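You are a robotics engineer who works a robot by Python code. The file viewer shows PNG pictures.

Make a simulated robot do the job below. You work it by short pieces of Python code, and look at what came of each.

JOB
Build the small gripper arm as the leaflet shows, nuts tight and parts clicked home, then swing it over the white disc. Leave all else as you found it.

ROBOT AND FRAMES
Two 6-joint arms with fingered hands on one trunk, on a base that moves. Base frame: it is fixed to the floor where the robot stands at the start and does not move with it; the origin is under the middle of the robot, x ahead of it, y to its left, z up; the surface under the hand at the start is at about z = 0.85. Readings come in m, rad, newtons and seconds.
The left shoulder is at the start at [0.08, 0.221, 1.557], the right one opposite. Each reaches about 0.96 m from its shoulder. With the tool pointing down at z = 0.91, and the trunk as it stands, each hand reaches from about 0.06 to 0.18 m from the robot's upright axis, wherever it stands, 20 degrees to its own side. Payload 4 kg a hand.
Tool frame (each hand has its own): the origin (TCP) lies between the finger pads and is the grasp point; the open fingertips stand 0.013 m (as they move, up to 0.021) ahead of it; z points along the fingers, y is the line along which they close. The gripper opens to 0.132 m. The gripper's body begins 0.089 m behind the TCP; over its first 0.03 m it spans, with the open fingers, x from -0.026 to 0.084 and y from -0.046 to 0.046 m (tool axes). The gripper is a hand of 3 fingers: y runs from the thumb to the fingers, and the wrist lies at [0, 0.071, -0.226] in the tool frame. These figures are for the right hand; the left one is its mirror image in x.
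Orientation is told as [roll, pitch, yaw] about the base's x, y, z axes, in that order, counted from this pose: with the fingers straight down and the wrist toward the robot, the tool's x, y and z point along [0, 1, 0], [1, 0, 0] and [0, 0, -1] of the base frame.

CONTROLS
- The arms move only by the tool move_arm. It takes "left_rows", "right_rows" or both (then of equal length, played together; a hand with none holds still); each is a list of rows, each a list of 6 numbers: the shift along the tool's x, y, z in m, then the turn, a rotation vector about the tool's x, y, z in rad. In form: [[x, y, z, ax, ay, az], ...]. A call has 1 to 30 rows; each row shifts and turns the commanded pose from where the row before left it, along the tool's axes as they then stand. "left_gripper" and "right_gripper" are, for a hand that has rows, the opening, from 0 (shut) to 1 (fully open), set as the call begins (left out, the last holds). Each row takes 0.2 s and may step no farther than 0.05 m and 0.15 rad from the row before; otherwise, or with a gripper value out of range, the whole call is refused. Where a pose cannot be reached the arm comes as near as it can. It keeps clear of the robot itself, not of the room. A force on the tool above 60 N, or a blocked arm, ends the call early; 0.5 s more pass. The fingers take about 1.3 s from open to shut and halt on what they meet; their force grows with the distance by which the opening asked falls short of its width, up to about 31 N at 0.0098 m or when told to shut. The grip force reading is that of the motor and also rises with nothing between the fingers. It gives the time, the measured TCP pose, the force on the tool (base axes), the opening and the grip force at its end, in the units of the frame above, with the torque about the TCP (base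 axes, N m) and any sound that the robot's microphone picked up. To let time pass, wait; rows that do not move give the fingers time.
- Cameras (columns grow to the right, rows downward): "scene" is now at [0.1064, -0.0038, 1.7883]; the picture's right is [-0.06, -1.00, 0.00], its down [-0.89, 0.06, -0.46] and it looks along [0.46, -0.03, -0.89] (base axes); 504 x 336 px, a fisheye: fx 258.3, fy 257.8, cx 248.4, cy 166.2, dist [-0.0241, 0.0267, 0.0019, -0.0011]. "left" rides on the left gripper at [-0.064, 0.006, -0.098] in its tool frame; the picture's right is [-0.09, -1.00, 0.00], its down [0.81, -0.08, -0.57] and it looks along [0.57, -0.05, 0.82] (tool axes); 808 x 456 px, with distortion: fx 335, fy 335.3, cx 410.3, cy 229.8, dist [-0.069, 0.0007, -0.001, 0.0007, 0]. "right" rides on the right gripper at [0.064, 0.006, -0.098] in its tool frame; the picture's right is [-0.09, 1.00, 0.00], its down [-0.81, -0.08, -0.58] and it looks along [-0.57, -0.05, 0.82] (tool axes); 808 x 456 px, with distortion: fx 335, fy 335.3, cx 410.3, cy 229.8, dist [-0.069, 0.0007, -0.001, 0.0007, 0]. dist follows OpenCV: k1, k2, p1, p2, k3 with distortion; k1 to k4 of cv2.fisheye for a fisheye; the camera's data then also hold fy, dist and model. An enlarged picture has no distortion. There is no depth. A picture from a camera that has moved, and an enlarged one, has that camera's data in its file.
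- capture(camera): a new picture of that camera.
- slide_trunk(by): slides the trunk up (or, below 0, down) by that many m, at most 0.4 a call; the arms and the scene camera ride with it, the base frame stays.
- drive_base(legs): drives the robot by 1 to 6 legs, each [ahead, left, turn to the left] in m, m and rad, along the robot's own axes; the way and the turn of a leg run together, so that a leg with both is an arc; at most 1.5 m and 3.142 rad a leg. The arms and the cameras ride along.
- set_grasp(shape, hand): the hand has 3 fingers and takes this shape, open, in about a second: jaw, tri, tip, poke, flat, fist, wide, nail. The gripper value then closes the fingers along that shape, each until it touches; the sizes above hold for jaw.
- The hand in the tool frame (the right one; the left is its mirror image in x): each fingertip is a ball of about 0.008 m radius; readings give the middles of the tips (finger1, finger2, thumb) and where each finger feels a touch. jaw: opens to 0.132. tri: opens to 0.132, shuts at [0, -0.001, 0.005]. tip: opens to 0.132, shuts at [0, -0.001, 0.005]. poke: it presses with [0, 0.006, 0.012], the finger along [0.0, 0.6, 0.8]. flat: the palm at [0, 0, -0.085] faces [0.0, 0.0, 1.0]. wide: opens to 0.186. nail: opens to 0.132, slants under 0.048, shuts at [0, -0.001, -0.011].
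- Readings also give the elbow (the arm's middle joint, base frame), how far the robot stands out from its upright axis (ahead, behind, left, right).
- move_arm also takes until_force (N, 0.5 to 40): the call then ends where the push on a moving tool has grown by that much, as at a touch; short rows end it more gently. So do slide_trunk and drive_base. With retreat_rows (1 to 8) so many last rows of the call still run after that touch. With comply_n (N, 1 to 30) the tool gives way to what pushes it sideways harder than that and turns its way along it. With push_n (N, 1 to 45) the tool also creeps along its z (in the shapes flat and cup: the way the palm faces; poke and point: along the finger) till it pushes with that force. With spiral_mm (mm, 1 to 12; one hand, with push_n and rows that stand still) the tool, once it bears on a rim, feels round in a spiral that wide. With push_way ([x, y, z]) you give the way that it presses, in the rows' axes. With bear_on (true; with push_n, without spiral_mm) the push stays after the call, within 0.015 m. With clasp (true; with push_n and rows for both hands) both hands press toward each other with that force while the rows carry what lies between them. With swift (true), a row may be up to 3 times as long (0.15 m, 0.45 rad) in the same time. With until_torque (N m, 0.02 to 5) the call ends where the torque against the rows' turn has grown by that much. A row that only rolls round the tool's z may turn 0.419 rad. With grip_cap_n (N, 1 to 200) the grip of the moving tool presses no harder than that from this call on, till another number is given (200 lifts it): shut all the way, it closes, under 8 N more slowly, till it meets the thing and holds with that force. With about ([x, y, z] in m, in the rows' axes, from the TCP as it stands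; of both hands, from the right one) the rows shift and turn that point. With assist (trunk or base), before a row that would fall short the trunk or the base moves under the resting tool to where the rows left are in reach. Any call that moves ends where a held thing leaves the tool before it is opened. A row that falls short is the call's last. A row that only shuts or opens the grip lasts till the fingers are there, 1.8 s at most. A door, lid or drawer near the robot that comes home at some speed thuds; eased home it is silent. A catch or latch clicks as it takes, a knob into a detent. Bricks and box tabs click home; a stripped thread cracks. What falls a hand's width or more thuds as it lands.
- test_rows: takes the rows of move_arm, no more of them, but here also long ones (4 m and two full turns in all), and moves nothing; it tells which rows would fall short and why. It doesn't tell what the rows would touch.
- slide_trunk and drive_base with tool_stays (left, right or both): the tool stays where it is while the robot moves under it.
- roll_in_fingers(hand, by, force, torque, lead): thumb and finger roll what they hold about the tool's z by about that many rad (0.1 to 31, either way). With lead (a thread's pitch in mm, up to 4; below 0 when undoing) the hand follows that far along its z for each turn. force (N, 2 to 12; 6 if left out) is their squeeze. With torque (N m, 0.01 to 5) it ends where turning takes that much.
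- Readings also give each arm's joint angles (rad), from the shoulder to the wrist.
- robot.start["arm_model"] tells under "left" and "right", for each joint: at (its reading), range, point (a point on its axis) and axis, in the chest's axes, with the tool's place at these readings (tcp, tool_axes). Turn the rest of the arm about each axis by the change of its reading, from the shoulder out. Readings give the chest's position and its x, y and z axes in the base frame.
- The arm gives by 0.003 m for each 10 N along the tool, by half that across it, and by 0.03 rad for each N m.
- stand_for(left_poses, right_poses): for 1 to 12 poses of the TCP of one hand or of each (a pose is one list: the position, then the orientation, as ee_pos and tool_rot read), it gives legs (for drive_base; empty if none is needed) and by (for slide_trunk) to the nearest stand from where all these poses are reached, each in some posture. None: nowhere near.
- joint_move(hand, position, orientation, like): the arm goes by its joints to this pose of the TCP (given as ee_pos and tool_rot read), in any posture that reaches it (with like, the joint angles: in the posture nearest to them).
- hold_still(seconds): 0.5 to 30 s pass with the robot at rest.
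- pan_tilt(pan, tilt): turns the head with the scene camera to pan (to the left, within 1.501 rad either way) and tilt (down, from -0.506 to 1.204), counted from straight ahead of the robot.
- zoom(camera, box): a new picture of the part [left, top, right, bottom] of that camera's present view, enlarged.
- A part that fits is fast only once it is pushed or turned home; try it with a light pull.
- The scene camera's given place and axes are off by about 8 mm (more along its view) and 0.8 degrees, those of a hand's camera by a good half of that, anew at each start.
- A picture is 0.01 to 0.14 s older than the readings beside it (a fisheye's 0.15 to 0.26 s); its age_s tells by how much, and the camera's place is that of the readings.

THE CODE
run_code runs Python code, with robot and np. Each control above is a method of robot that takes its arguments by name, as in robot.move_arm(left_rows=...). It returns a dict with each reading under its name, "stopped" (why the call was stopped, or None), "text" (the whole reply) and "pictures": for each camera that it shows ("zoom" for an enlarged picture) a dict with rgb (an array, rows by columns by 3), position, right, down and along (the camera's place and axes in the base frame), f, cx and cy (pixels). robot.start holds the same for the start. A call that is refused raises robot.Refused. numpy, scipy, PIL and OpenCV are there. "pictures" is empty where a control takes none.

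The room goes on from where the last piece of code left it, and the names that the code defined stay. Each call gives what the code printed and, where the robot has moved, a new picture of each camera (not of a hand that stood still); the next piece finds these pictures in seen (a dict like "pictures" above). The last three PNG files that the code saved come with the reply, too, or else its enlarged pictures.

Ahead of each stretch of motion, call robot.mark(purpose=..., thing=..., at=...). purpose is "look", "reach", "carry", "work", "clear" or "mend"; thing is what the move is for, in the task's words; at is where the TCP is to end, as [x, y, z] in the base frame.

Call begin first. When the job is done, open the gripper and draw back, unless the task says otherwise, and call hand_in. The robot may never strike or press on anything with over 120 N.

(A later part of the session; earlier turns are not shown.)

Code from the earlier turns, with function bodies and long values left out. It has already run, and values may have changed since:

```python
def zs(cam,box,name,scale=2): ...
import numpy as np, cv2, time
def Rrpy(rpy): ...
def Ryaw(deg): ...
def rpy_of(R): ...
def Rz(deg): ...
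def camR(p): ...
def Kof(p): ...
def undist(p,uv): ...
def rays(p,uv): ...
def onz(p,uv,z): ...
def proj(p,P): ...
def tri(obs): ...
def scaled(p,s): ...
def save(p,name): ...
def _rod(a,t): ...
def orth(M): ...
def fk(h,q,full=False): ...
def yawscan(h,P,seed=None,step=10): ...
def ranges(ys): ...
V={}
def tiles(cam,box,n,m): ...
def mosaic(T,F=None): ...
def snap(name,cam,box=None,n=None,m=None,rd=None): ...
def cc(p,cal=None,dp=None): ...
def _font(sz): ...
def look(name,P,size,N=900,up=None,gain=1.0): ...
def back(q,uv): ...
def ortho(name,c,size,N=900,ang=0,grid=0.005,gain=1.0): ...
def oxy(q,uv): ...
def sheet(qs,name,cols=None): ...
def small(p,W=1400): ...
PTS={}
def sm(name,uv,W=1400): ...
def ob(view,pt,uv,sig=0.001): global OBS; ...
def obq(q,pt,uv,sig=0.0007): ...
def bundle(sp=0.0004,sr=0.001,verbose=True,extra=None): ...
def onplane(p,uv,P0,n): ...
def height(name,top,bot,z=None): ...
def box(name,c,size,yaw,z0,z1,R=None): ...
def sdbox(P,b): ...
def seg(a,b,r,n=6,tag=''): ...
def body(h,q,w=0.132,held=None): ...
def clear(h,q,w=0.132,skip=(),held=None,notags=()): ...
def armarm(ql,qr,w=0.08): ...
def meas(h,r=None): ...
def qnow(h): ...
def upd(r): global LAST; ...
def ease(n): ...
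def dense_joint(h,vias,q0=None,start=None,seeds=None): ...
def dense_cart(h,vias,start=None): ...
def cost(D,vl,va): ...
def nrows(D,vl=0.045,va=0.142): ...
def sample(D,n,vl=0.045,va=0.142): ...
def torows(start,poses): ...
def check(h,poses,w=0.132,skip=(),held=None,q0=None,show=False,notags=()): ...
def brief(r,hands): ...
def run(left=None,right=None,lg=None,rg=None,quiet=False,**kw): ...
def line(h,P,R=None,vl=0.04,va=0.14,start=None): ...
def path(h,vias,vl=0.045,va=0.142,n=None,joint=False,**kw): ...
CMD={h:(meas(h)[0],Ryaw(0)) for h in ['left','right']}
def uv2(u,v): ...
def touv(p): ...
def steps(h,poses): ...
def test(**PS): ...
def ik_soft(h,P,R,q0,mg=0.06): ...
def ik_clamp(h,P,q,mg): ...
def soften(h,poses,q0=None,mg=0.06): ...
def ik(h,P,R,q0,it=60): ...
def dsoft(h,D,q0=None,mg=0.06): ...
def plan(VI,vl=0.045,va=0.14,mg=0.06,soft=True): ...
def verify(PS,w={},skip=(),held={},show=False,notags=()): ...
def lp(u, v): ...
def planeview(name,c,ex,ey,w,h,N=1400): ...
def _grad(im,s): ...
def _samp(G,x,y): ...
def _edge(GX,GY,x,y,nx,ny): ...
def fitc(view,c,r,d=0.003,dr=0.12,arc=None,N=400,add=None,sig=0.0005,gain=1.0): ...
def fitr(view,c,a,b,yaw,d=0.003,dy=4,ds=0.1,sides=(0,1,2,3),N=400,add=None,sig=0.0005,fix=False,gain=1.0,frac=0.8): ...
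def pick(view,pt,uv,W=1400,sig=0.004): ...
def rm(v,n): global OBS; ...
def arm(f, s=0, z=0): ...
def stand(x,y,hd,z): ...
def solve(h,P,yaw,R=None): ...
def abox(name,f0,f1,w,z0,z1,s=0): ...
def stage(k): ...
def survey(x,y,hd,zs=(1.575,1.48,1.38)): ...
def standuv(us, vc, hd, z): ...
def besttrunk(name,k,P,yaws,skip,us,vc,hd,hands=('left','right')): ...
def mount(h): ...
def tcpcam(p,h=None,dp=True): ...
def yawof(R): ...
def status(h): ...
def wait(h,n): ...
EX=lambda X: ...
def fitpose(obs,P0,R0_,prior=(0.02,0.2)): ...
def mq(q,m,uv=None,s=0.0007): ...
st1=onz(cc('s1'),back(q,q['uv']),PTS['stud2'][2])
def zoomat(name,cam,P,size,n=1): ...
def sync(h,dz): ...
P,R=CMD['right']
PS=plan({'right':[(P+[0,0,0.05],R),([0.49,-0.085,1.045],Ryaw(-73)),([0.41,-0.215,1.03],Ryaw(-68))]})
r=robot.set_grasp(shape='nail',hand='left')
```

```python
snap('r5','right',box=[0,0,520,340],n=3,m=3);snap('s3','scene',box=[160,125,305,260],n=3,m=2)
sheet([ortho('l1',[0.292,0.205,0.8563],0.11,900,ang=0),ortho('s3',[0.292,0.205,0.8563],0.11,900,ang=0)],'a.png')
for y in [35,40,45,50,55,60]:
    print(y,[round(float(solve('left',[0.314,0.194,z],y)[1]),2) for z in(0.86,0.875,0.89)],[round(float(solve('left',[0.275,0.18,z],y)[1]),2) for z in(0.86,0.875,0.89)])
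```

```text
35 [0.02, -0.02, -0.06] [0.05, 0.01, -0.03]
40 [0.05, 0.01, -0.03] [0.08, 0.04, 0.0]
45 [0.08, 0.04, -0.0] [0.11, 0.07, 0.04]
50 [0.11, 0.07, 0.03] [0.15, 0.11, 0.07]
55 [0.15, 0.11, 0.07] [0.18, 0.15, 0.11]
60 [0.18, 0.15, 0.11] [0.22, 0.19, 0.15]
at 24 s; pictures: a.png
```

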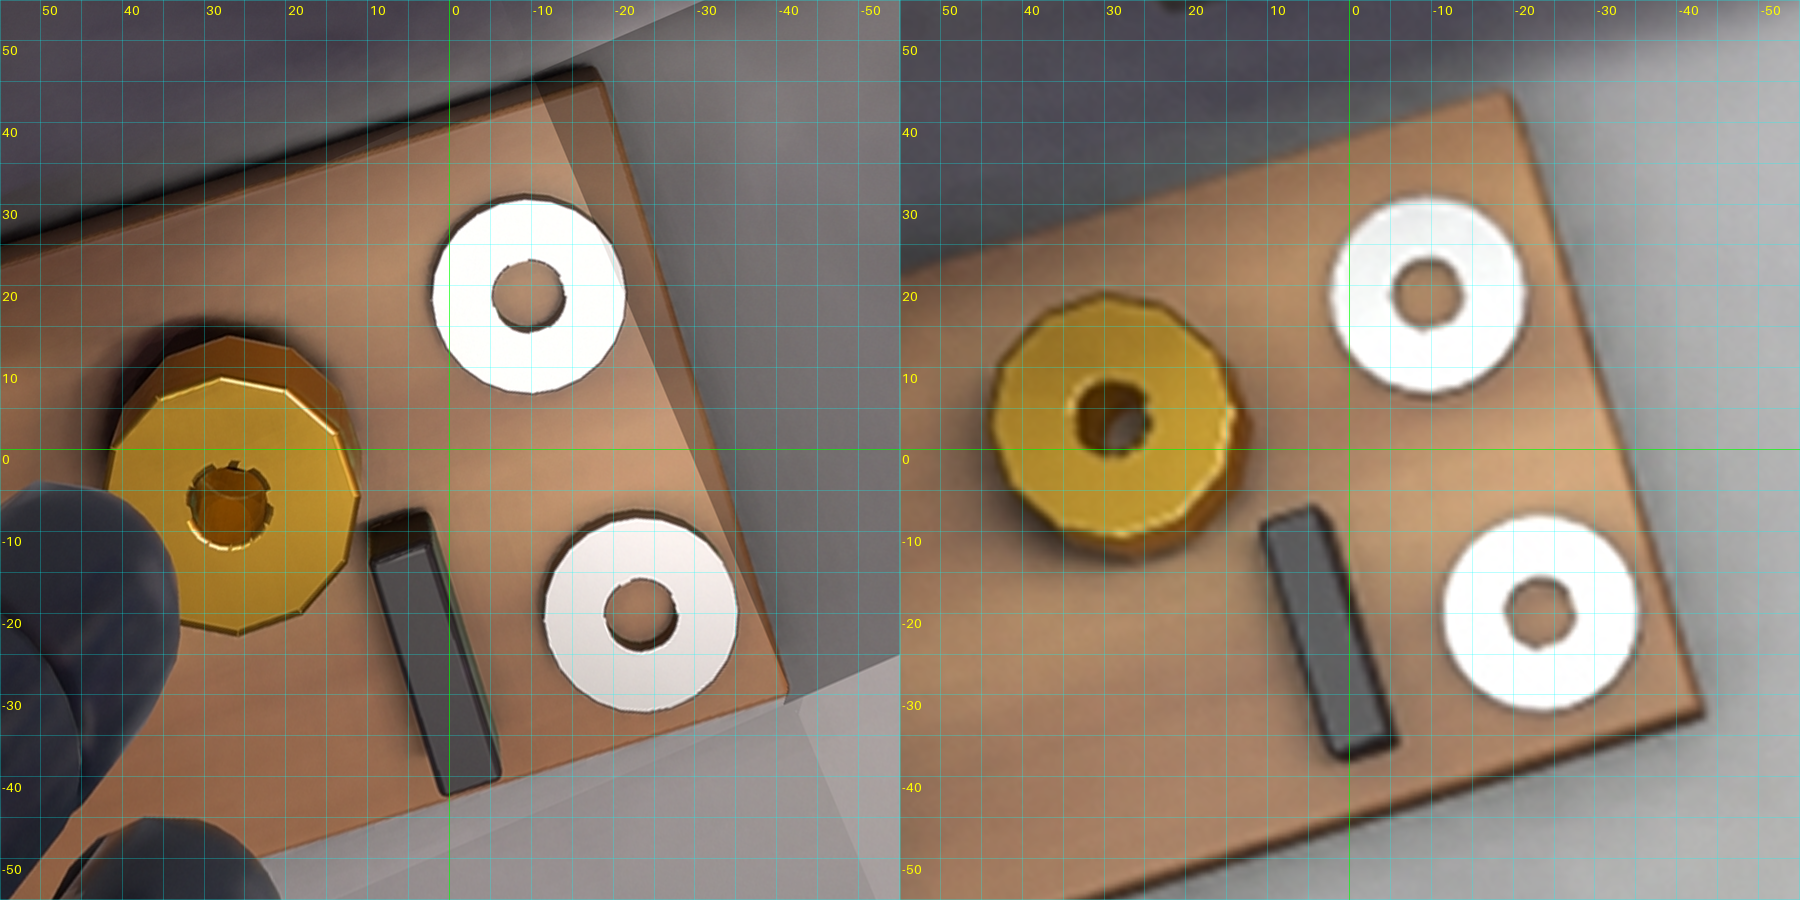

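```python
box('nut1',PTS['nut1'],(0.028,0.028),0,0.85,0.871);box('nut2',PTS['nut2'],(0.027,0.027),17,0.85,0.871)
P,R=status('left');offL=P-CMD['left'][0]
tgt=np.r_[PTS['w1'][:2],0.885]
PS=plan({'left':[(tgt-offL,Ryaw(52))]},mg=0.03);verify(PS,w={'left':0.04})
r=run(left=PS['left']+[PS['left'][-1]]*2,lg=0.034/0.132);print(r['left_fingertips']);status('left')
snap('l2','left',box=[160,40,660,400],n=3,m=3);save(small(V['l2']),'a.png')
zoomat('t2','scene',tgt,0.15);save(small(V['t2'],900),'b.png')
```

```text
left cam tcp [0.3314 0.1861 0.9614] [  0.05   0.02 107.8 ] | read [0.3313 0.1858 0.9601] [  0.06   0.   107.95] | cmd [0.335 0.185 0.96 ] [  0.   0. 108.] | cam-cmd [-3.6  1.1  1.4] read-cmd [-3.7  0.8  0.1]
left 10 rows; joint margin 0.06, largest joint step 0.12 bad [] clearance (0.0068, 'nut2', 'tip', 9) end q [ 0.11 -0.24  1.7   0.52 -1.94  0.87]
arm to arm 0.2863 [(np.float64(0.0106), np.float64(0.1303))]
every row is in reach
t=26.3 stopped: None {'left_mean force': [0.21, 0.29, -0.33], 'right_mean force': [-0.16, 0.01, -0.04], "left joints allow a turn about the tool's z of": [0.175, -1.92]}
  left [0.3118 0.1965 0.8852] [ 0.    0.   51.68] err mm [-2.7  2.2  1.6] F [0.2, -0.3, 0.6] M [0.01, 0.0, -0.02] w 0.0342 grip 0.1 q [ 0.11 -0.26  1.73  0.52 -1.95  0.86] chest z 1.5557
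[[-0.0117, 0.0247, -0.0113], [0.012, 0.0246, -0.0107], [0.0001, -0.0266, -0.012]]
left cam tcp [0.3098 0.1965 0.885 ] [-0.02  0.07 51.7 ] | read [0.3118 0.1965 0.8852] [ 0.    0.   51.68] | cmd [0.3145 0.1943 0.8836] [ 0.  0. 52.] | cam-cmd [-4.7  2.2  1.3] read-cmd [-2.7  2.2  1.6]
at 26 s; pictures: scene, left, a.png, b.png
```

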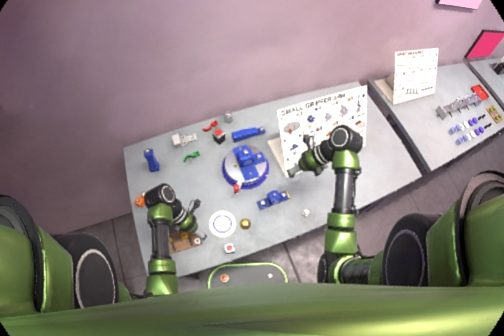

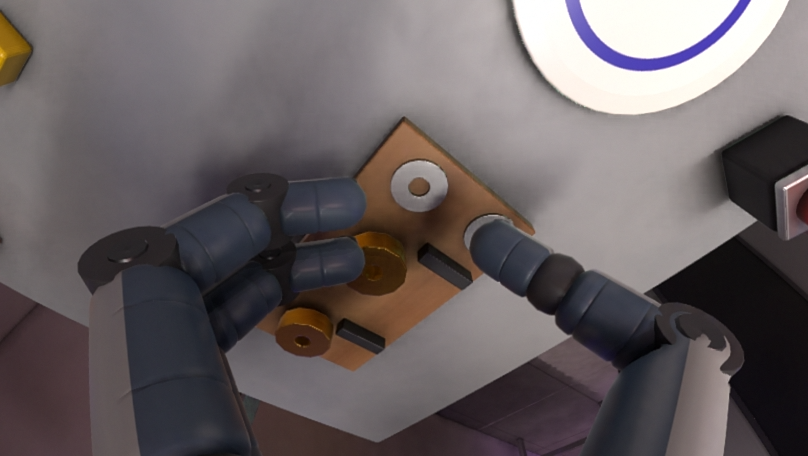

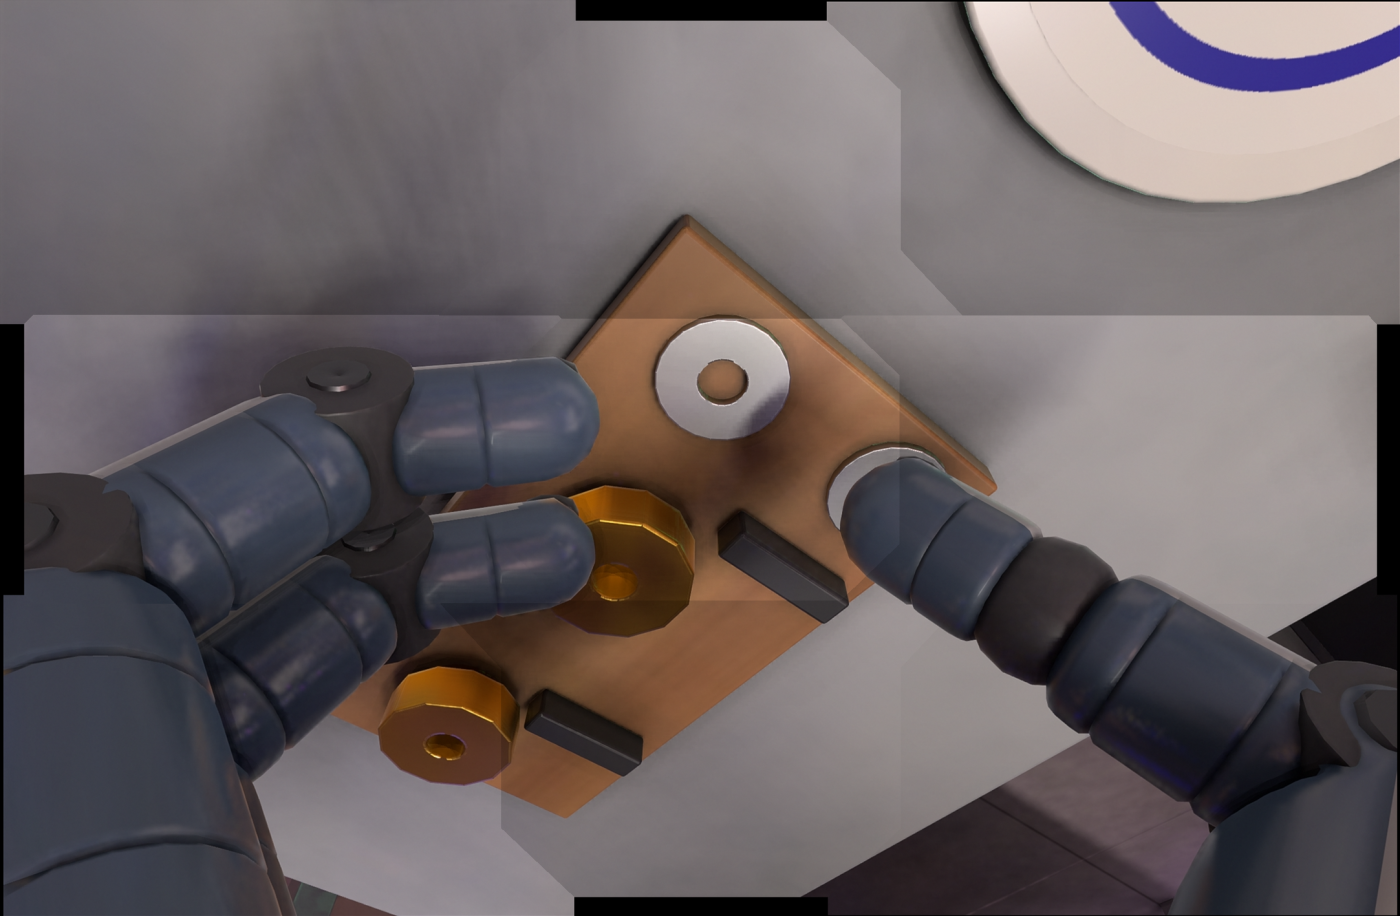

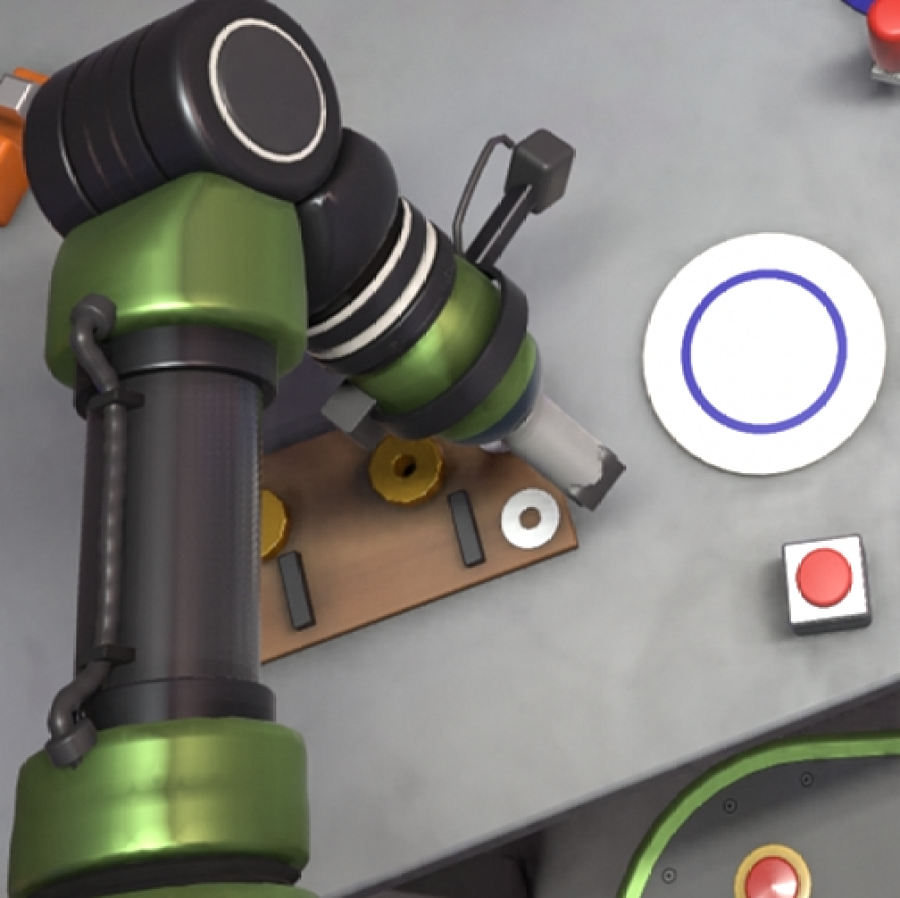

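```python
Q=[fitc('l2',PTS['w1'],0.0117,add='w1',N=300),fitc('l2',PTS['nut1'],0.0143,N=300),fitc('s3',PTS['nut1'],0.0143,add='nut1',N=300,sig=0.0003),fitc('l1',PTS['nut1'],0.0143,N=300,arc=(-100,100)),fitc('l2',PTS['nut2'],0.0143,N=300,arc=(60,330)),
 fitc('l2',PTS['disc'],0.0353,dr=0.005,d=0.003,arc=(30,170),N=300),fitc('r5',PTS['disc'],0.0353,dr=0.005,add='disc',N=300),fitc('r5',PTS['w1'],0.0117,N=300),fitc('r5',PTS['w2'],0.0117,N=300),fitc('r5',PTS['stud2'],0.003,N=300,d=0.002),
 fitr('r5',PTS['epeg2'],0.0125,0.0125,18,N=300,d=0.002),fitr('r5',PTS['epeg0'],0.0068,0.0068,18,N=300,d=0.002),fitc('r5',PTS['lid'],0.0114,N=300),ortho('r5',PTS['leafc'],0.015,300,grid=0.002),
 fitc('s3',PTS['w1'],0.0117,add='w1',N=300,sig=0.0003),fitc('s3',PTS['w2'],0.0117,add='w2',N=300,sig=0.0003),fitc('s3',PTS['disc'],0.0353,dr=0.005,add='disc',N=300,sig=0.0003),fitr('s3',PTS['epeg2'],0.0125,0.0125,18,N=300,d=0.002,add='epeg2',sig=0.0003),
 fitc('s3',PTS['stud2'],0.003,N=300,d=0.002),fitc('s3',st1,0.003,N=300,d=0.002),fitc('r4',st1,0.003,N=300,d=0.002),fitr('r4',PTS['epeg1'],0.0125,0.0125,18,N=300,d=0.002),fitr('r4',PTS['epeg0'],0.0068,0.0068,18,N=300,d=0.002),fitr('r4',PTS['epeg2'],0.0125,0.0125,18,N=300,d=0.002)]
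sheet(Q,'a.png',6)
```

```text
at 26 s; pictures: a.png
```

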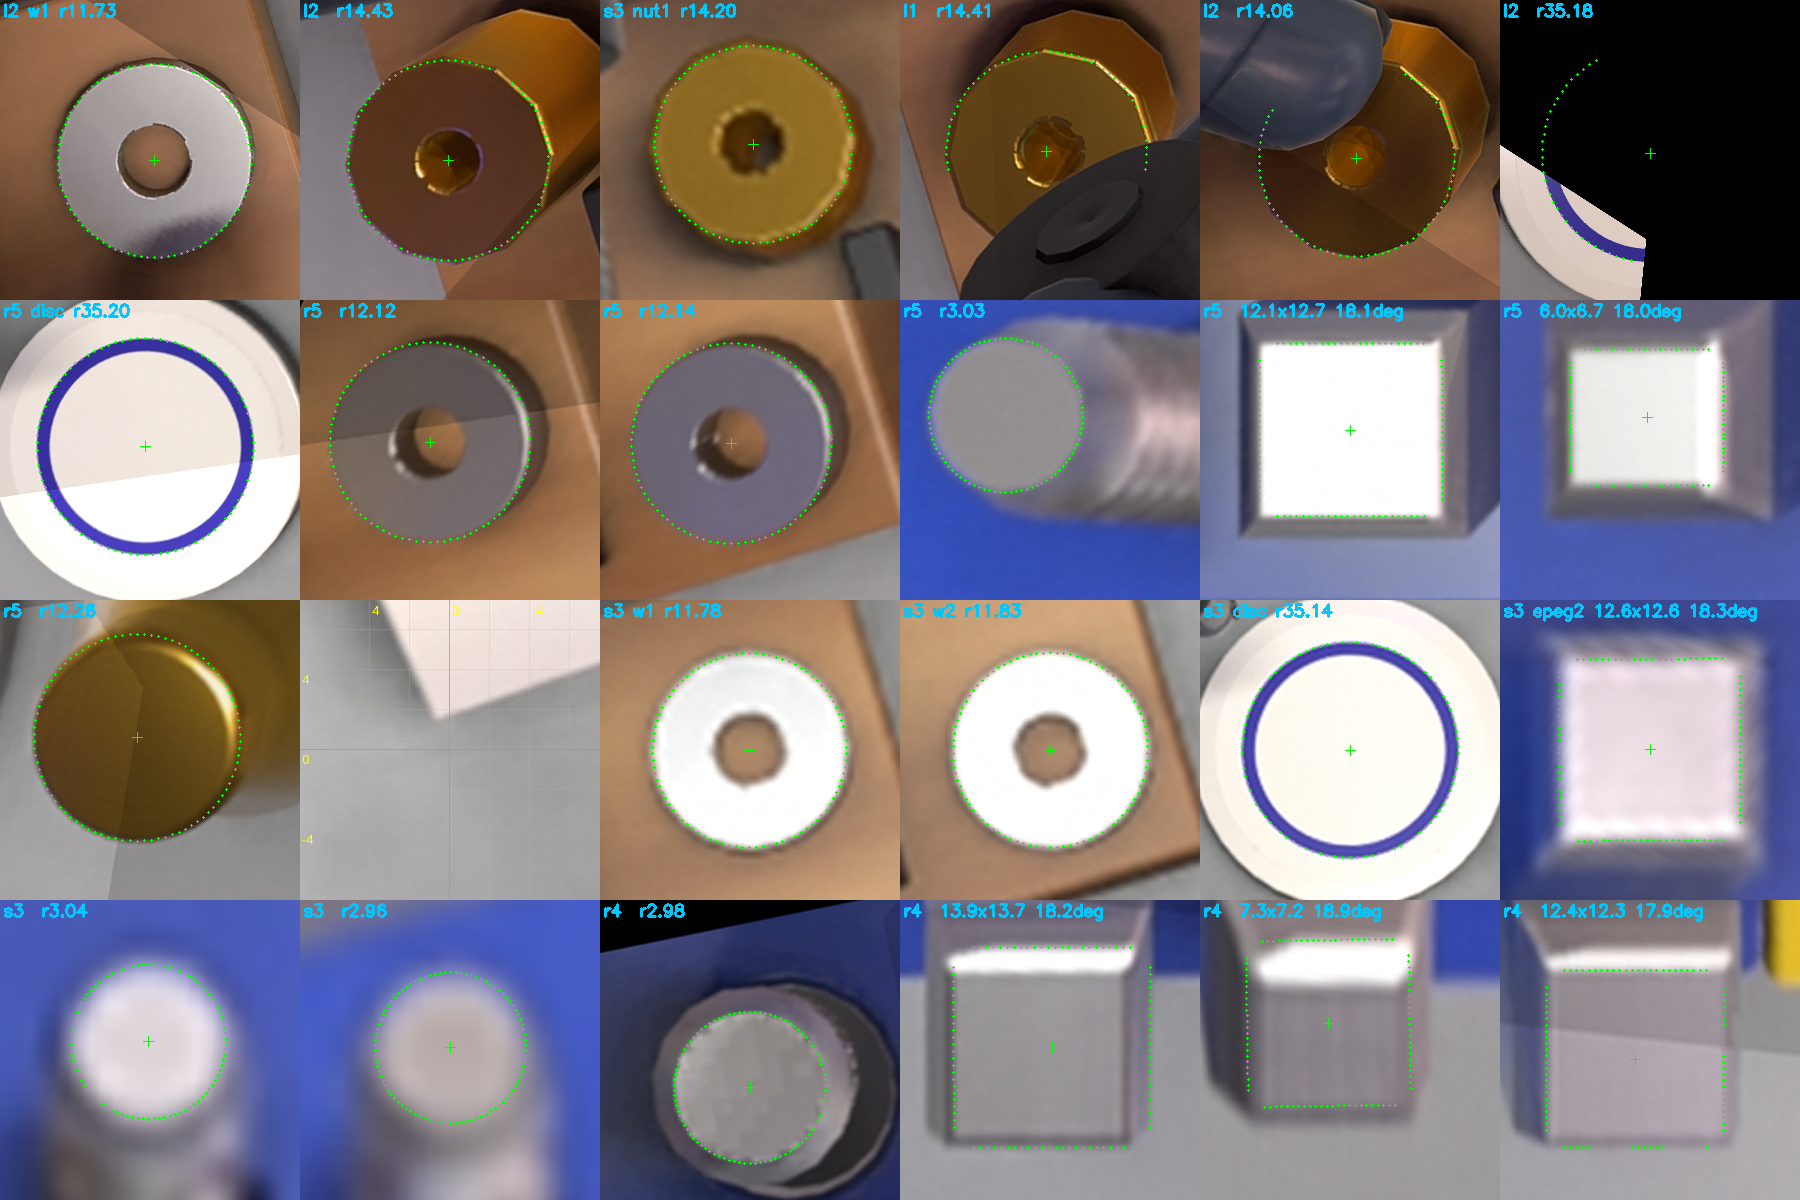

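```python
def addq(i,n,uv=None,s=0.0007): obq(Q[i],n,Q[i]['uv'] if uv is None else uv,s)
addq(1,'nut1',s=0.001);addq(3,'nut1',s=0.001);addq(4,'nut2',s=0.001);addq(7,'w1');addq(8,'w2');addq(9,'stud2');addq(10,'epeg2');addq(11,'epeg0',(140,117));addq(13,'leafc',(137,119))
addq(18,'stud2',s=0.0004);addq(19,'stud1',s=0.0004);addq(20,'stud1');addq(21,'epeg1',(138,151),0.001);addq(22,'epeg0',(131,143),0.001);addq(23,'epeg2',(134,155),0.001);rm('s1','nut1')
fitc('s1',st1,0.003,add='stud1',sig=0.0004)
EX=lambda X:[(X['colb'][2]-X['leafc'][2]+0.001)/0.001,(X['stud1'][2]-X['stud2'][2])/0.0002,(X['w1'][2]-X['w2'][2])/0.0002,(X['nut1'][2]-X['nut2'][2])/0.0002]
bundle(extra=EX,sp=0.0007,sr=0.0012);
```

```text
scene [-10.9  -1.4  -9.1  -7.8  -3.4 -19.3] +- [3.3 3.1 1.9 3.2 3.3 3.2]
left [-3.5 -0.6 -5.4 -2.7 -2.7  0.9] +- [3.5 2.9 2.5 0.9 1.8 2.3]
right [ 0.8 -1.8 -1.6 -1.4  2.6 -1.7] +- [1.7 1.7 2.  0.6 1.6 2.4]
l0 [ 0.   0.1 -0.  -0.  -0.   0.1] {'colb': 0.36, 'ghole': 0.0, 'opeg': 0.02, 'rpeg': 0.01}
l1 [ 0.   0.   0.5 -0.1 -0.2 -0.4] {'w1': 0.04, 'w2': 0.02, 'lid': 0.03, 'nut2': 0.02, 'disc': 0.02, 'epeg1': 0.22, 'nut1': 0.16}
l2 [ 0.2  0.  -0.2  0.4  0.2  0.2] {'w1': 0.01, 'nut1': 0.1, 'nut2': 0.09}
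r0 [ 0.2 -0.   1.6 -0.3  0.4  0.8] {'shole': 0.12, 'epeg1': 0.23, 'epeg0': 0.2, 'stud2': 0.04, 'leafc': 0.06}
r1 [-0.8 -0.2 -1.9 -0.4  0.3 -0.8] {'shole': 0.05, 'disc': 0.17, 'epeg0': 0.31, 'epeg2': 0.25, 'speg0': 0.04, 'speg1': 0.04, 'leafc': 0.17}
r2 [-0.2 -0.4 -0.2  0.7 -0.2 -0.3] {'speg0': 0.01, 'epeg2': 0.13, 'leafc': 0.12}
r3 [-0.   0.3 -0.  -0.2 -0.1  0.3] {'epeg1': 0.13, 'epeg0': 0.18, 'epeg2': 0.07}
r4 [-0.2 -0.2  0.4  0.7 -0.1  0.3] {'stud1': 0.01, 'epeg1': 0.06, 'epeg0': 0.16, 'epeg2': 0.22}
r5 [-0.2  1.   0.  -0.8 -0.4 -0.3] {'disc': 0.04, 'w1': 0.09, 'w2': 0.03, 'stud2': 0.14, 'epeg2': 0.17, 'epeg0': 0.07, 'leafc': 0.07}
s0 [-0.   0.2 -0.1 -0.   0.  -0.1] {'colb': 0.5, 'disc': 0.21, 'opeg': 0.02, 'w1': 0.04, 'w2': 0.03, 'epeg1': 0.06}
s1 [-0.1  0.1  0.3 -0.   0.1  0.1] {'rpeg': 0.67, 'w1': 0.13, 'w2': 0.12, 'lid': 0.13, 'nut2': 0.48, 'shole': 0.4, 'disc': 0.11, 'epeg1': 0.04, 'epeg0': 0.07, 'epeg2': 0.12, 'speg0': 0.22, 'speg1': 0.12, 'ghole': 0.0, 'stud2': 0.25, 'leafc': 0.31, 'stud1': 0.13}
s2 [ 0.  -0.2  0.2  0.   0.   0.1] {'epeg1': 0.05, 'epeg0': 0.02, 'epeg2': 0.07, 'lid': 0.1}
s3 [ 0.1  0.  -0.3  0.   0.   0. ] {'nut1': 0.15, 'w1': 0.08, 'w2': 0.06, 'disc': 0.09, 'epeg2': 0.11, 'stud2': 0.09, 'stud1': 0.13}
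colb [0.5759 0.3545 0.8534] [1.5 1.8 2.9]
rpeg [0.735  0.217  0.8619] [3.7 2.4 8.7]
w1 [0.3106 0.1956 0.8592] [0.8 0.8 2.7]
w2 [0.2717 0.1819 0.8592] [0.8 0.8 2.7]
lid [ 0.3315 -0.0008  0.8767] [0.5 0.6 2.7]
nut2 [0.2922 0.2307 0.873 ] [0.8 0.8 2.8]
shole [ 0.4501 -0.3042  0.8569] [0.5 0.6 2.7]
disc [0.3364 0.0861 0.8557] [0.6 0.6 2.7]
epeg1 [ 0.4064 -0.071   0.8789] [0.4 0.4 2.7]
epeg0 [ 0.4201 -0.1126  0.923 ] [0.4 0.4 2.7]
epeg2 [ 0.4337 -0.1543  0.8789] [0.4 0.4 2.7]
speg0 [ 0.4702 -0.3609  0.9404] [0.6 0.7 2.8]
speg1 [ 0.4171 -0.3792  0.8748] [0.7 0.7 2.8]
ghole [0.6459 0.1899 0.8648] [1.  0.9 3.4]
opeg [0.4614 0.4116 0.8772] [1.1 1.5 3. ]
stud2 [ 0.5148 -0.0309  0.9174] [0.5 0.5 2.7]
leafc [ 0.5128 -0.1775  0.8546] [0.5 0.5 2.7]
nut1 [0.2729 0.2921 0.873 ] [1.  1.  2.8]
stud1 [0.6291 0.0043 0.9174] [0.7 0.6 2.7]
at 26 s; pictures: none, as the robot has not moved
```

```python
def offs(view):
    h=V[view]['cam'];P,R=tcpcam(view);return P-CMD[h][0],yawof(R)-yawof(CMD[h][1])
offL,dy=offs('l2');print(offL,dy)
Rw=Ryaw(47.5);tgt=np.r_[PTS['w1'][:2],0.864]+Rw@[0,0.001,0]
robot.mark(purpose='reach',thing='first washer (step 3)',at=[tgt[0],tgt[1],0.854])
p1=line('left',tgt-offL,Rw,vl=0.012);P=p1[-1][0]
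r=run(left=p1+[(P+[0,0,-0.002*k],Rw) for k in range(1,9)],until_force=3)
if r['stopped']: sync('left',offL[2])
status('left');print(r['left_fingertips'])
zoomat('t1','left',PTS['w1'],0.07);save(small(V['t1'],1200),'a.png')
```

```text
[-0.0043  0.0024  0.0016] -0.3135664310511146
t=28.9 stopped: stopped in row 8 (left hand): the force on the tool changed by as much as was asked; the commanded pose now lies on the row's line, as far along as the tool got {'left_touch': [None, None, [0.0002, -0.0252, -0.0015]], "left joints allow a turn about the tool's z of": [0.349, -2.094], 'stopped in row 8 (left hand)': "the force on the tool changed by as much as was asked; the commanded pose now lies on the row's line, as far along as the tool got"}
  left [0.3111 0.1941 0.8563] [ 0.29  0.11 47.5 ] err mm [-4.4  0.2  9.9] F [0.4, 0.2, 1.8] M [-0.06, 0.02, 0.02] w 0.0347 grip 0.1 q [ 0.09 -0.23  1.61  0.48 -1.91  0.77] chest z 1.5557
left cam tcp [0.3102 0.1948 0.8557] [ 0.08  0.21 47.47] | read [0.3111 0.1941 0.8563] [ 0.29  0.11 47.5 ] | cmd [0.3155 0.1939 0.8541] [ 0.   0.  47.5] | cam-cmd [-5.3  0.9  1.6] read-cmd [-4.4  0.2  2.2]
[[-0.0117, 0.0247, -0.0113], [0.012, 0.0246, -0.0107], [0.0001, -0.0266, -0.012]]
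at 29 s; pictures: scene, left, a.png
```

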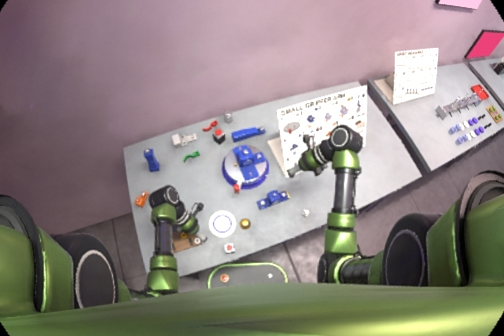

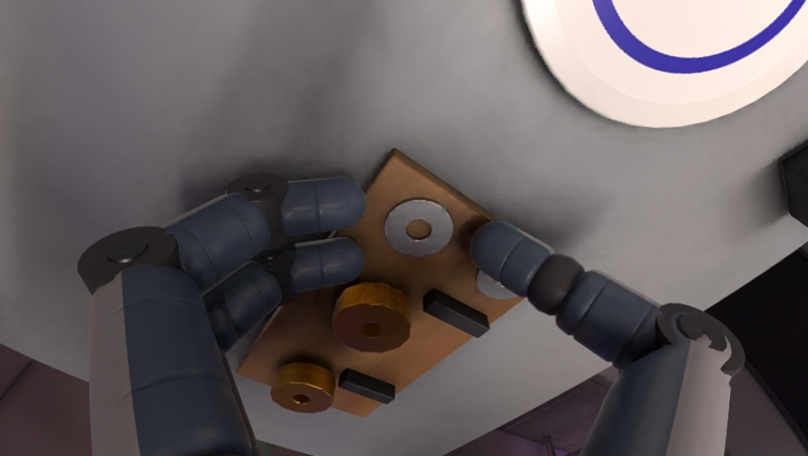

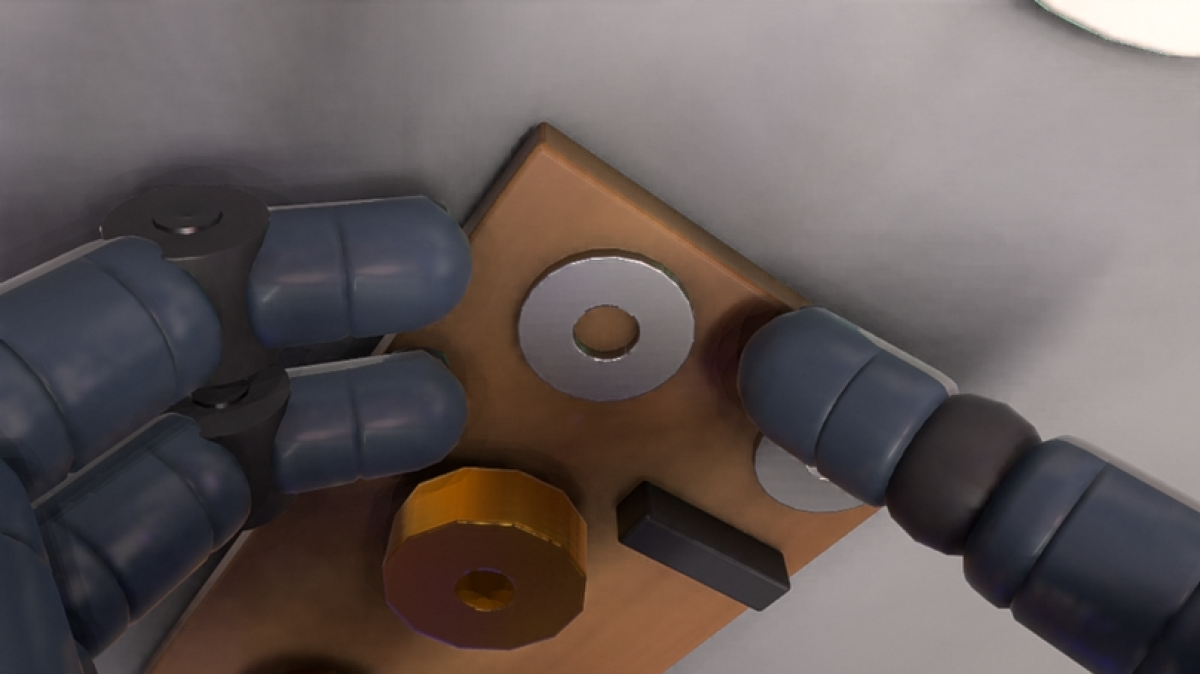

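```python
r=run(left=wait('left',6),lg=0.0,grip_cap_n=5,push_n=3)
status('left');print(r['left_fingertips']);print(r['text'][-600:])
zoomat('t1','left',PTS['w1'],0.07);save(small(V['t1'],1200),'a.png')
```

```text
t=31.3 stopped: None {'left_mean force': [0.08, 0.15, 1.87], 'left_touch': [[-0.0106, 0.0101, -0.0038], [0.007, 0.0057, -0.0032], [-0.0052, -0.0097, -0.0028]], 'right_mean force': [0.08, -0.02, -0.15], "left joints allow a turn about the tool's z of": [0.349, -2.094]}
  left [0.3121 0.1947 0.8556] [ 0.17  0.06 47.5 ] err mm [-3.4  0.8  1.5] F [0.3, 0.9, 2.6] M [0.0, -0.03, 0.04] w 0.0092 grip 5.0 q [ 0.09 -0.23  1.61  0.47 -1.9   0.77] chest z 1.5558
left cam tcp [0.3106 0.1958 0.856 ] [-0.    0.1  47.51] | read [0.3121 0.1947 0.8556] [ 0.17  0.06 47.5 ] | cmd [0.3155 0.1939 0.8541] [ 0.   0.  47.5] | cam-cmd [-4.9  1.9  1.9] read-cmd [-3.4  0.8  1.5]
[[-0.0124, 0.01, -0.0121], [0.0118, 0.0126, -0.0103], [0.0003, -0.0122, -0.0126]]
0.0718
right_finger_force: 0.0
right_shape: jaw
right_fingertips: [[0.0121, 0.0437, 0.0049], [-0.0118, 0.0436, 0.0047], [0.0002, -0.0457, 0.0036]]
right_joint angles: [0.168, -0.04, 0.0, 1.943, 0.731, -1.955, 1.367]
right_elbow: [0.1018, -0.2279, 1.1803]
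left joints allow a turn about the tool's z of: [0.349, -2.094]
trunk travel left (down, up): [-0.81, 0.03]
robot x, y, heading: [-0.0059, -0.002, -0.002]
stands out: [0.525, 0.29, 0.302, 0.338]
chest position: [0.001, -0.0006, 1.5558]
chest axes: [[1.0, 0.0, -0.0012], [0.0, 1.0, 0.0002], [0.0012, -0.0002, 1.0]]
head pan, tilt: [-0.063, 1.091]
at 31 s; pictures: scene, left, a.png
```

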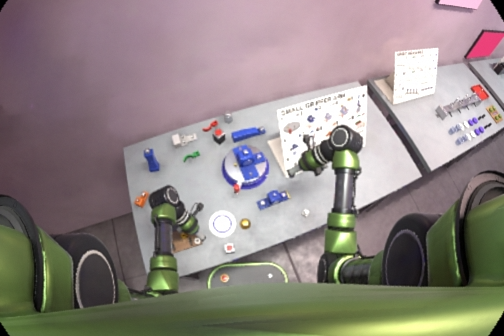

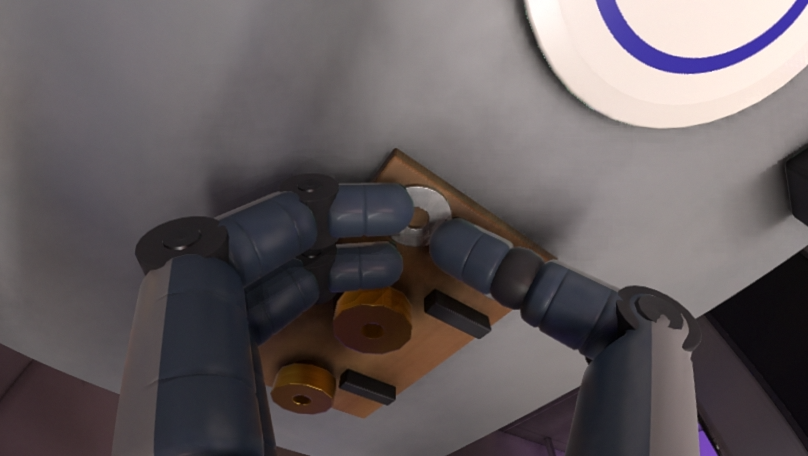

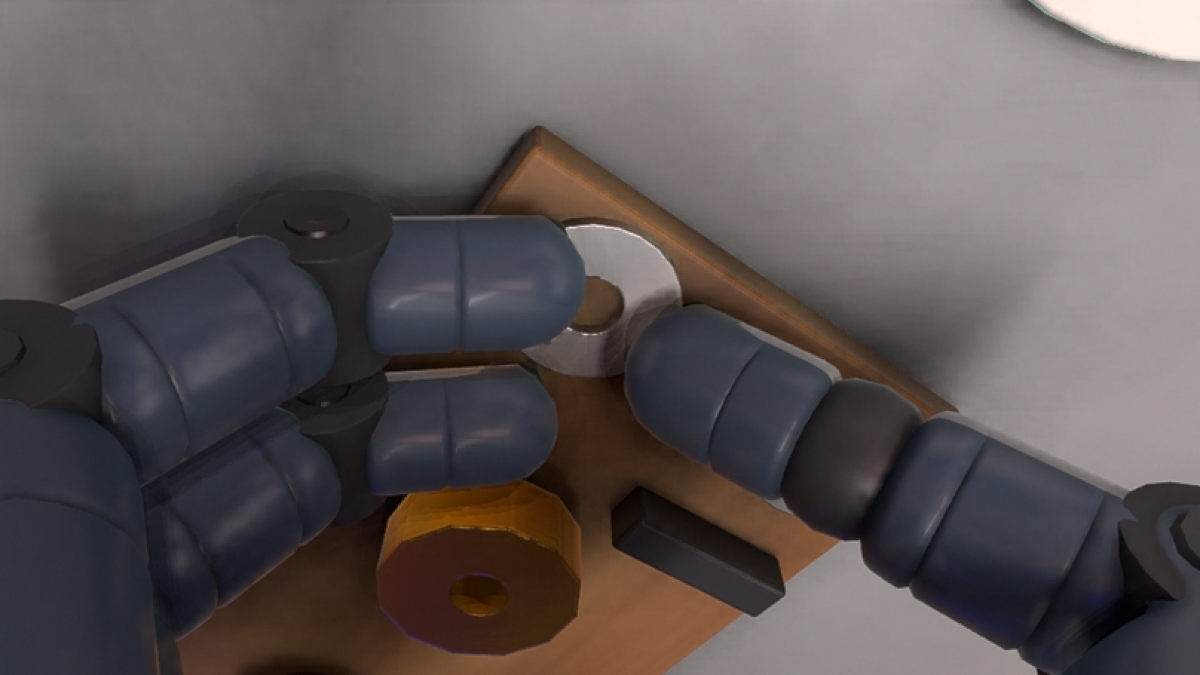

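```python
robot.mark(purpose='carry',thing='first washer onto the far stud (step 3)',at=arm(0,-0.06,0.905).tolist())
P,R=CMD['left']
r=run(left=[(P+[0,0,0.006],R),(P+[0,0,0.014],R),(P+[0,0,0.020],R)])
status('left');print(r['left_fingertips'])
zoomat('t1','left',PTS['w1']+[0,0,0.015],0.07);save(small(V['t1'],1200),'a.png')
```

```text
t=32.3 stopped: stopped in row 3 (left hand): the held thing left the tool; the commanded pose is now the measured one {"left joints allow a turn about the tool's z of": [0.175, -2.094], 'stopped in row 3 (left hand)': 'the held thing left the tool; the commanded pose is now the measured one'}
  left [0.3115 0.1955 0.8618] [ 0.29  0.06 47.5 ] err mm [ -4.    1.6 -12.3] F [0.6, -0.4, 1.4] M [0.05, -0.02, -0.04] w 0.0003 grip 4.7 q [ 0.09 -0.24  1.63  0.48 -1.92  0.78] chest z 1.5557
left cam tcp [0.3114 0.1962 0.8611] [ 0.13  0.13 47.46] | read [0.3115 0.1955 0.8618] [ 0.29  0.06 47.5 ] | cmd [0.3155 0.1939 0.8741] [ 0.   0.  47.5] | cam-cmd [ -4.1   2.3 -13.1] read-cmd [ -4.    1.6 -12.3]
[[-0.0128, 0.0061, -0.0112], [0.0123, 0.0066, -0.011], [-0.0004, -0.0074, -0.0121]]
at 32 s; pictures: scene, left, a.png
```

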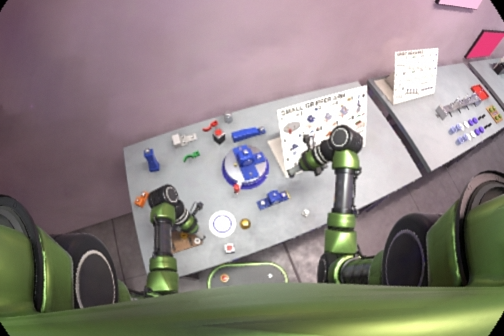

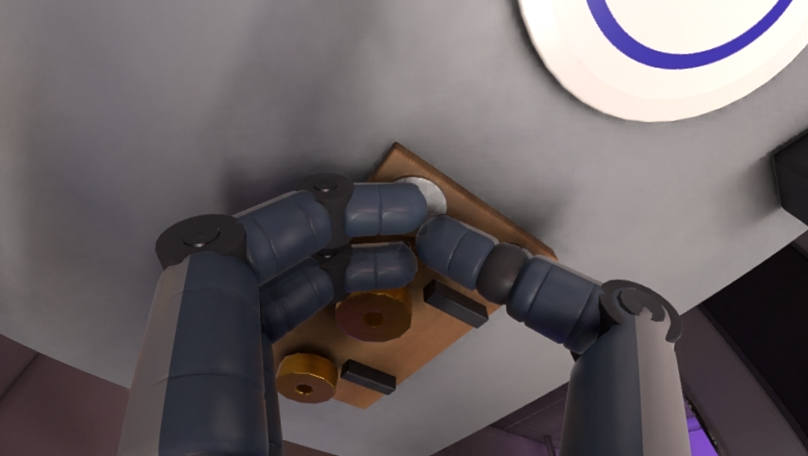

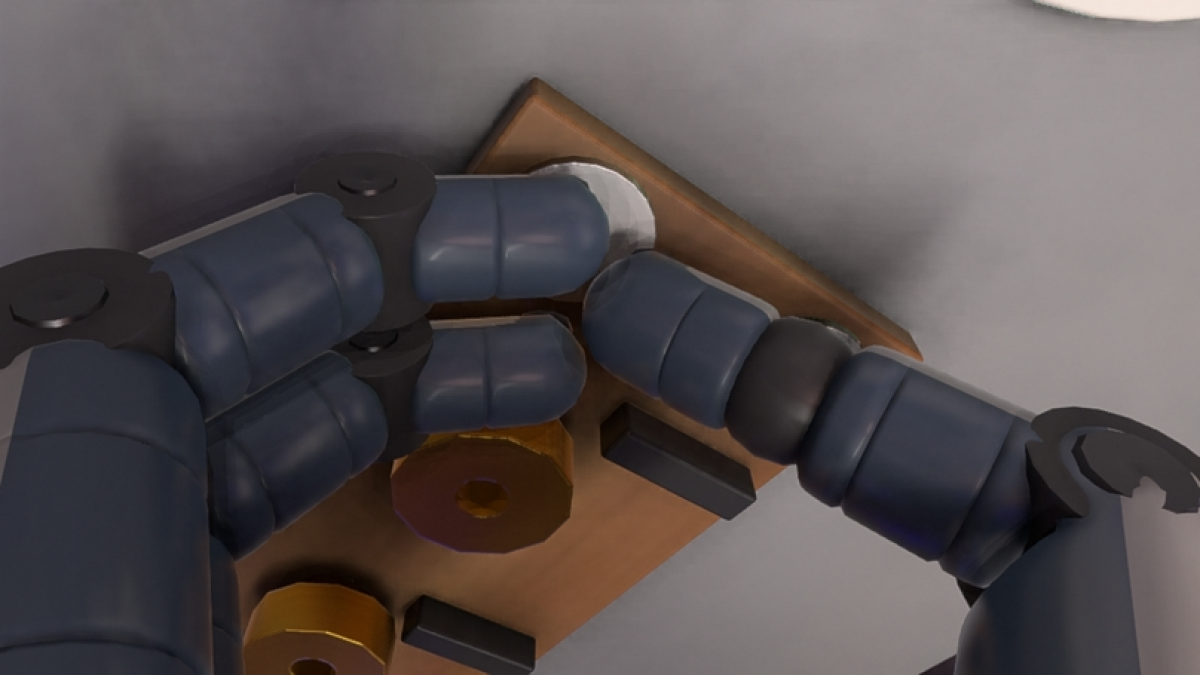

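```python
offL=np.array([-0.0046,0.0018,0.0016])
def resync(h,off):
    p=robot.capture(camera=h)['pictures'][h];P,R=tcpcam(p,h);CMD[h]=(P-off,CMD[h][1])
resync('left',offL)
robot.mark(purpose='mend',thing='first washer, which slipped out of the nails',at=[0.316,0.194,0.856])
r=run(left=wait('left',1),lg=0.032/0.132);status('left');print(r['left_fingertips'])
zoomat('t1','left',PTS['w1'],0.07);q=fitc('t1',PTS['w1']+[0.005,0,0],0.0117,d=0.006);print(q['c'])
snap('t2','right',box=[0,170,135,260],n=1,m=1);save(scaled(V['t2'],1.6),'b.png');sheet([ortho('t1',q['c'],0.08,800)],'a.png')
```

```text
t=33.2 stopped: None {'left_mean force': [-0.11, 0.04, 0.4], 'right_mean force': [0.2, -0.09, 0.15], "left joints allow a turn about the tool's z of": [0.175, -2.094]}
  left [0.3115 0.1955 0.8616] [ 0.29  0.06 47.5 ] err mm [-4.5  1.1  2.1] F [0.0, -0.1, 0.0] M [0.03, -0.01, 0.03] w 0.032 grip 0.0 q [ 0.09 -0.24  1.63  0.48 -1.92  0.78] chest z 1.5557
left cam tcp [0.3115 0.1962 0.8609] [ 0.11  0.11 47.47] | read [0.3115 0.1955 0.8616] [ 0.29  0.06 47.5 ] | cmd [0.316  0.1944 0.8595] [ 0.   0.  47.5] | cam-cmd [-4.5  1.8  1.5] read-cmd [-4.5  1.1  2.1]
[[-0.0115, 0.0232, -0.0108], [0.0121, 0.0241, -0.0116], [0.0, -0.0248, -0.011]]
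[0.3173 0.1944 0.8592]
at 33 s; pictures: scene, left, b.png, a.png
```

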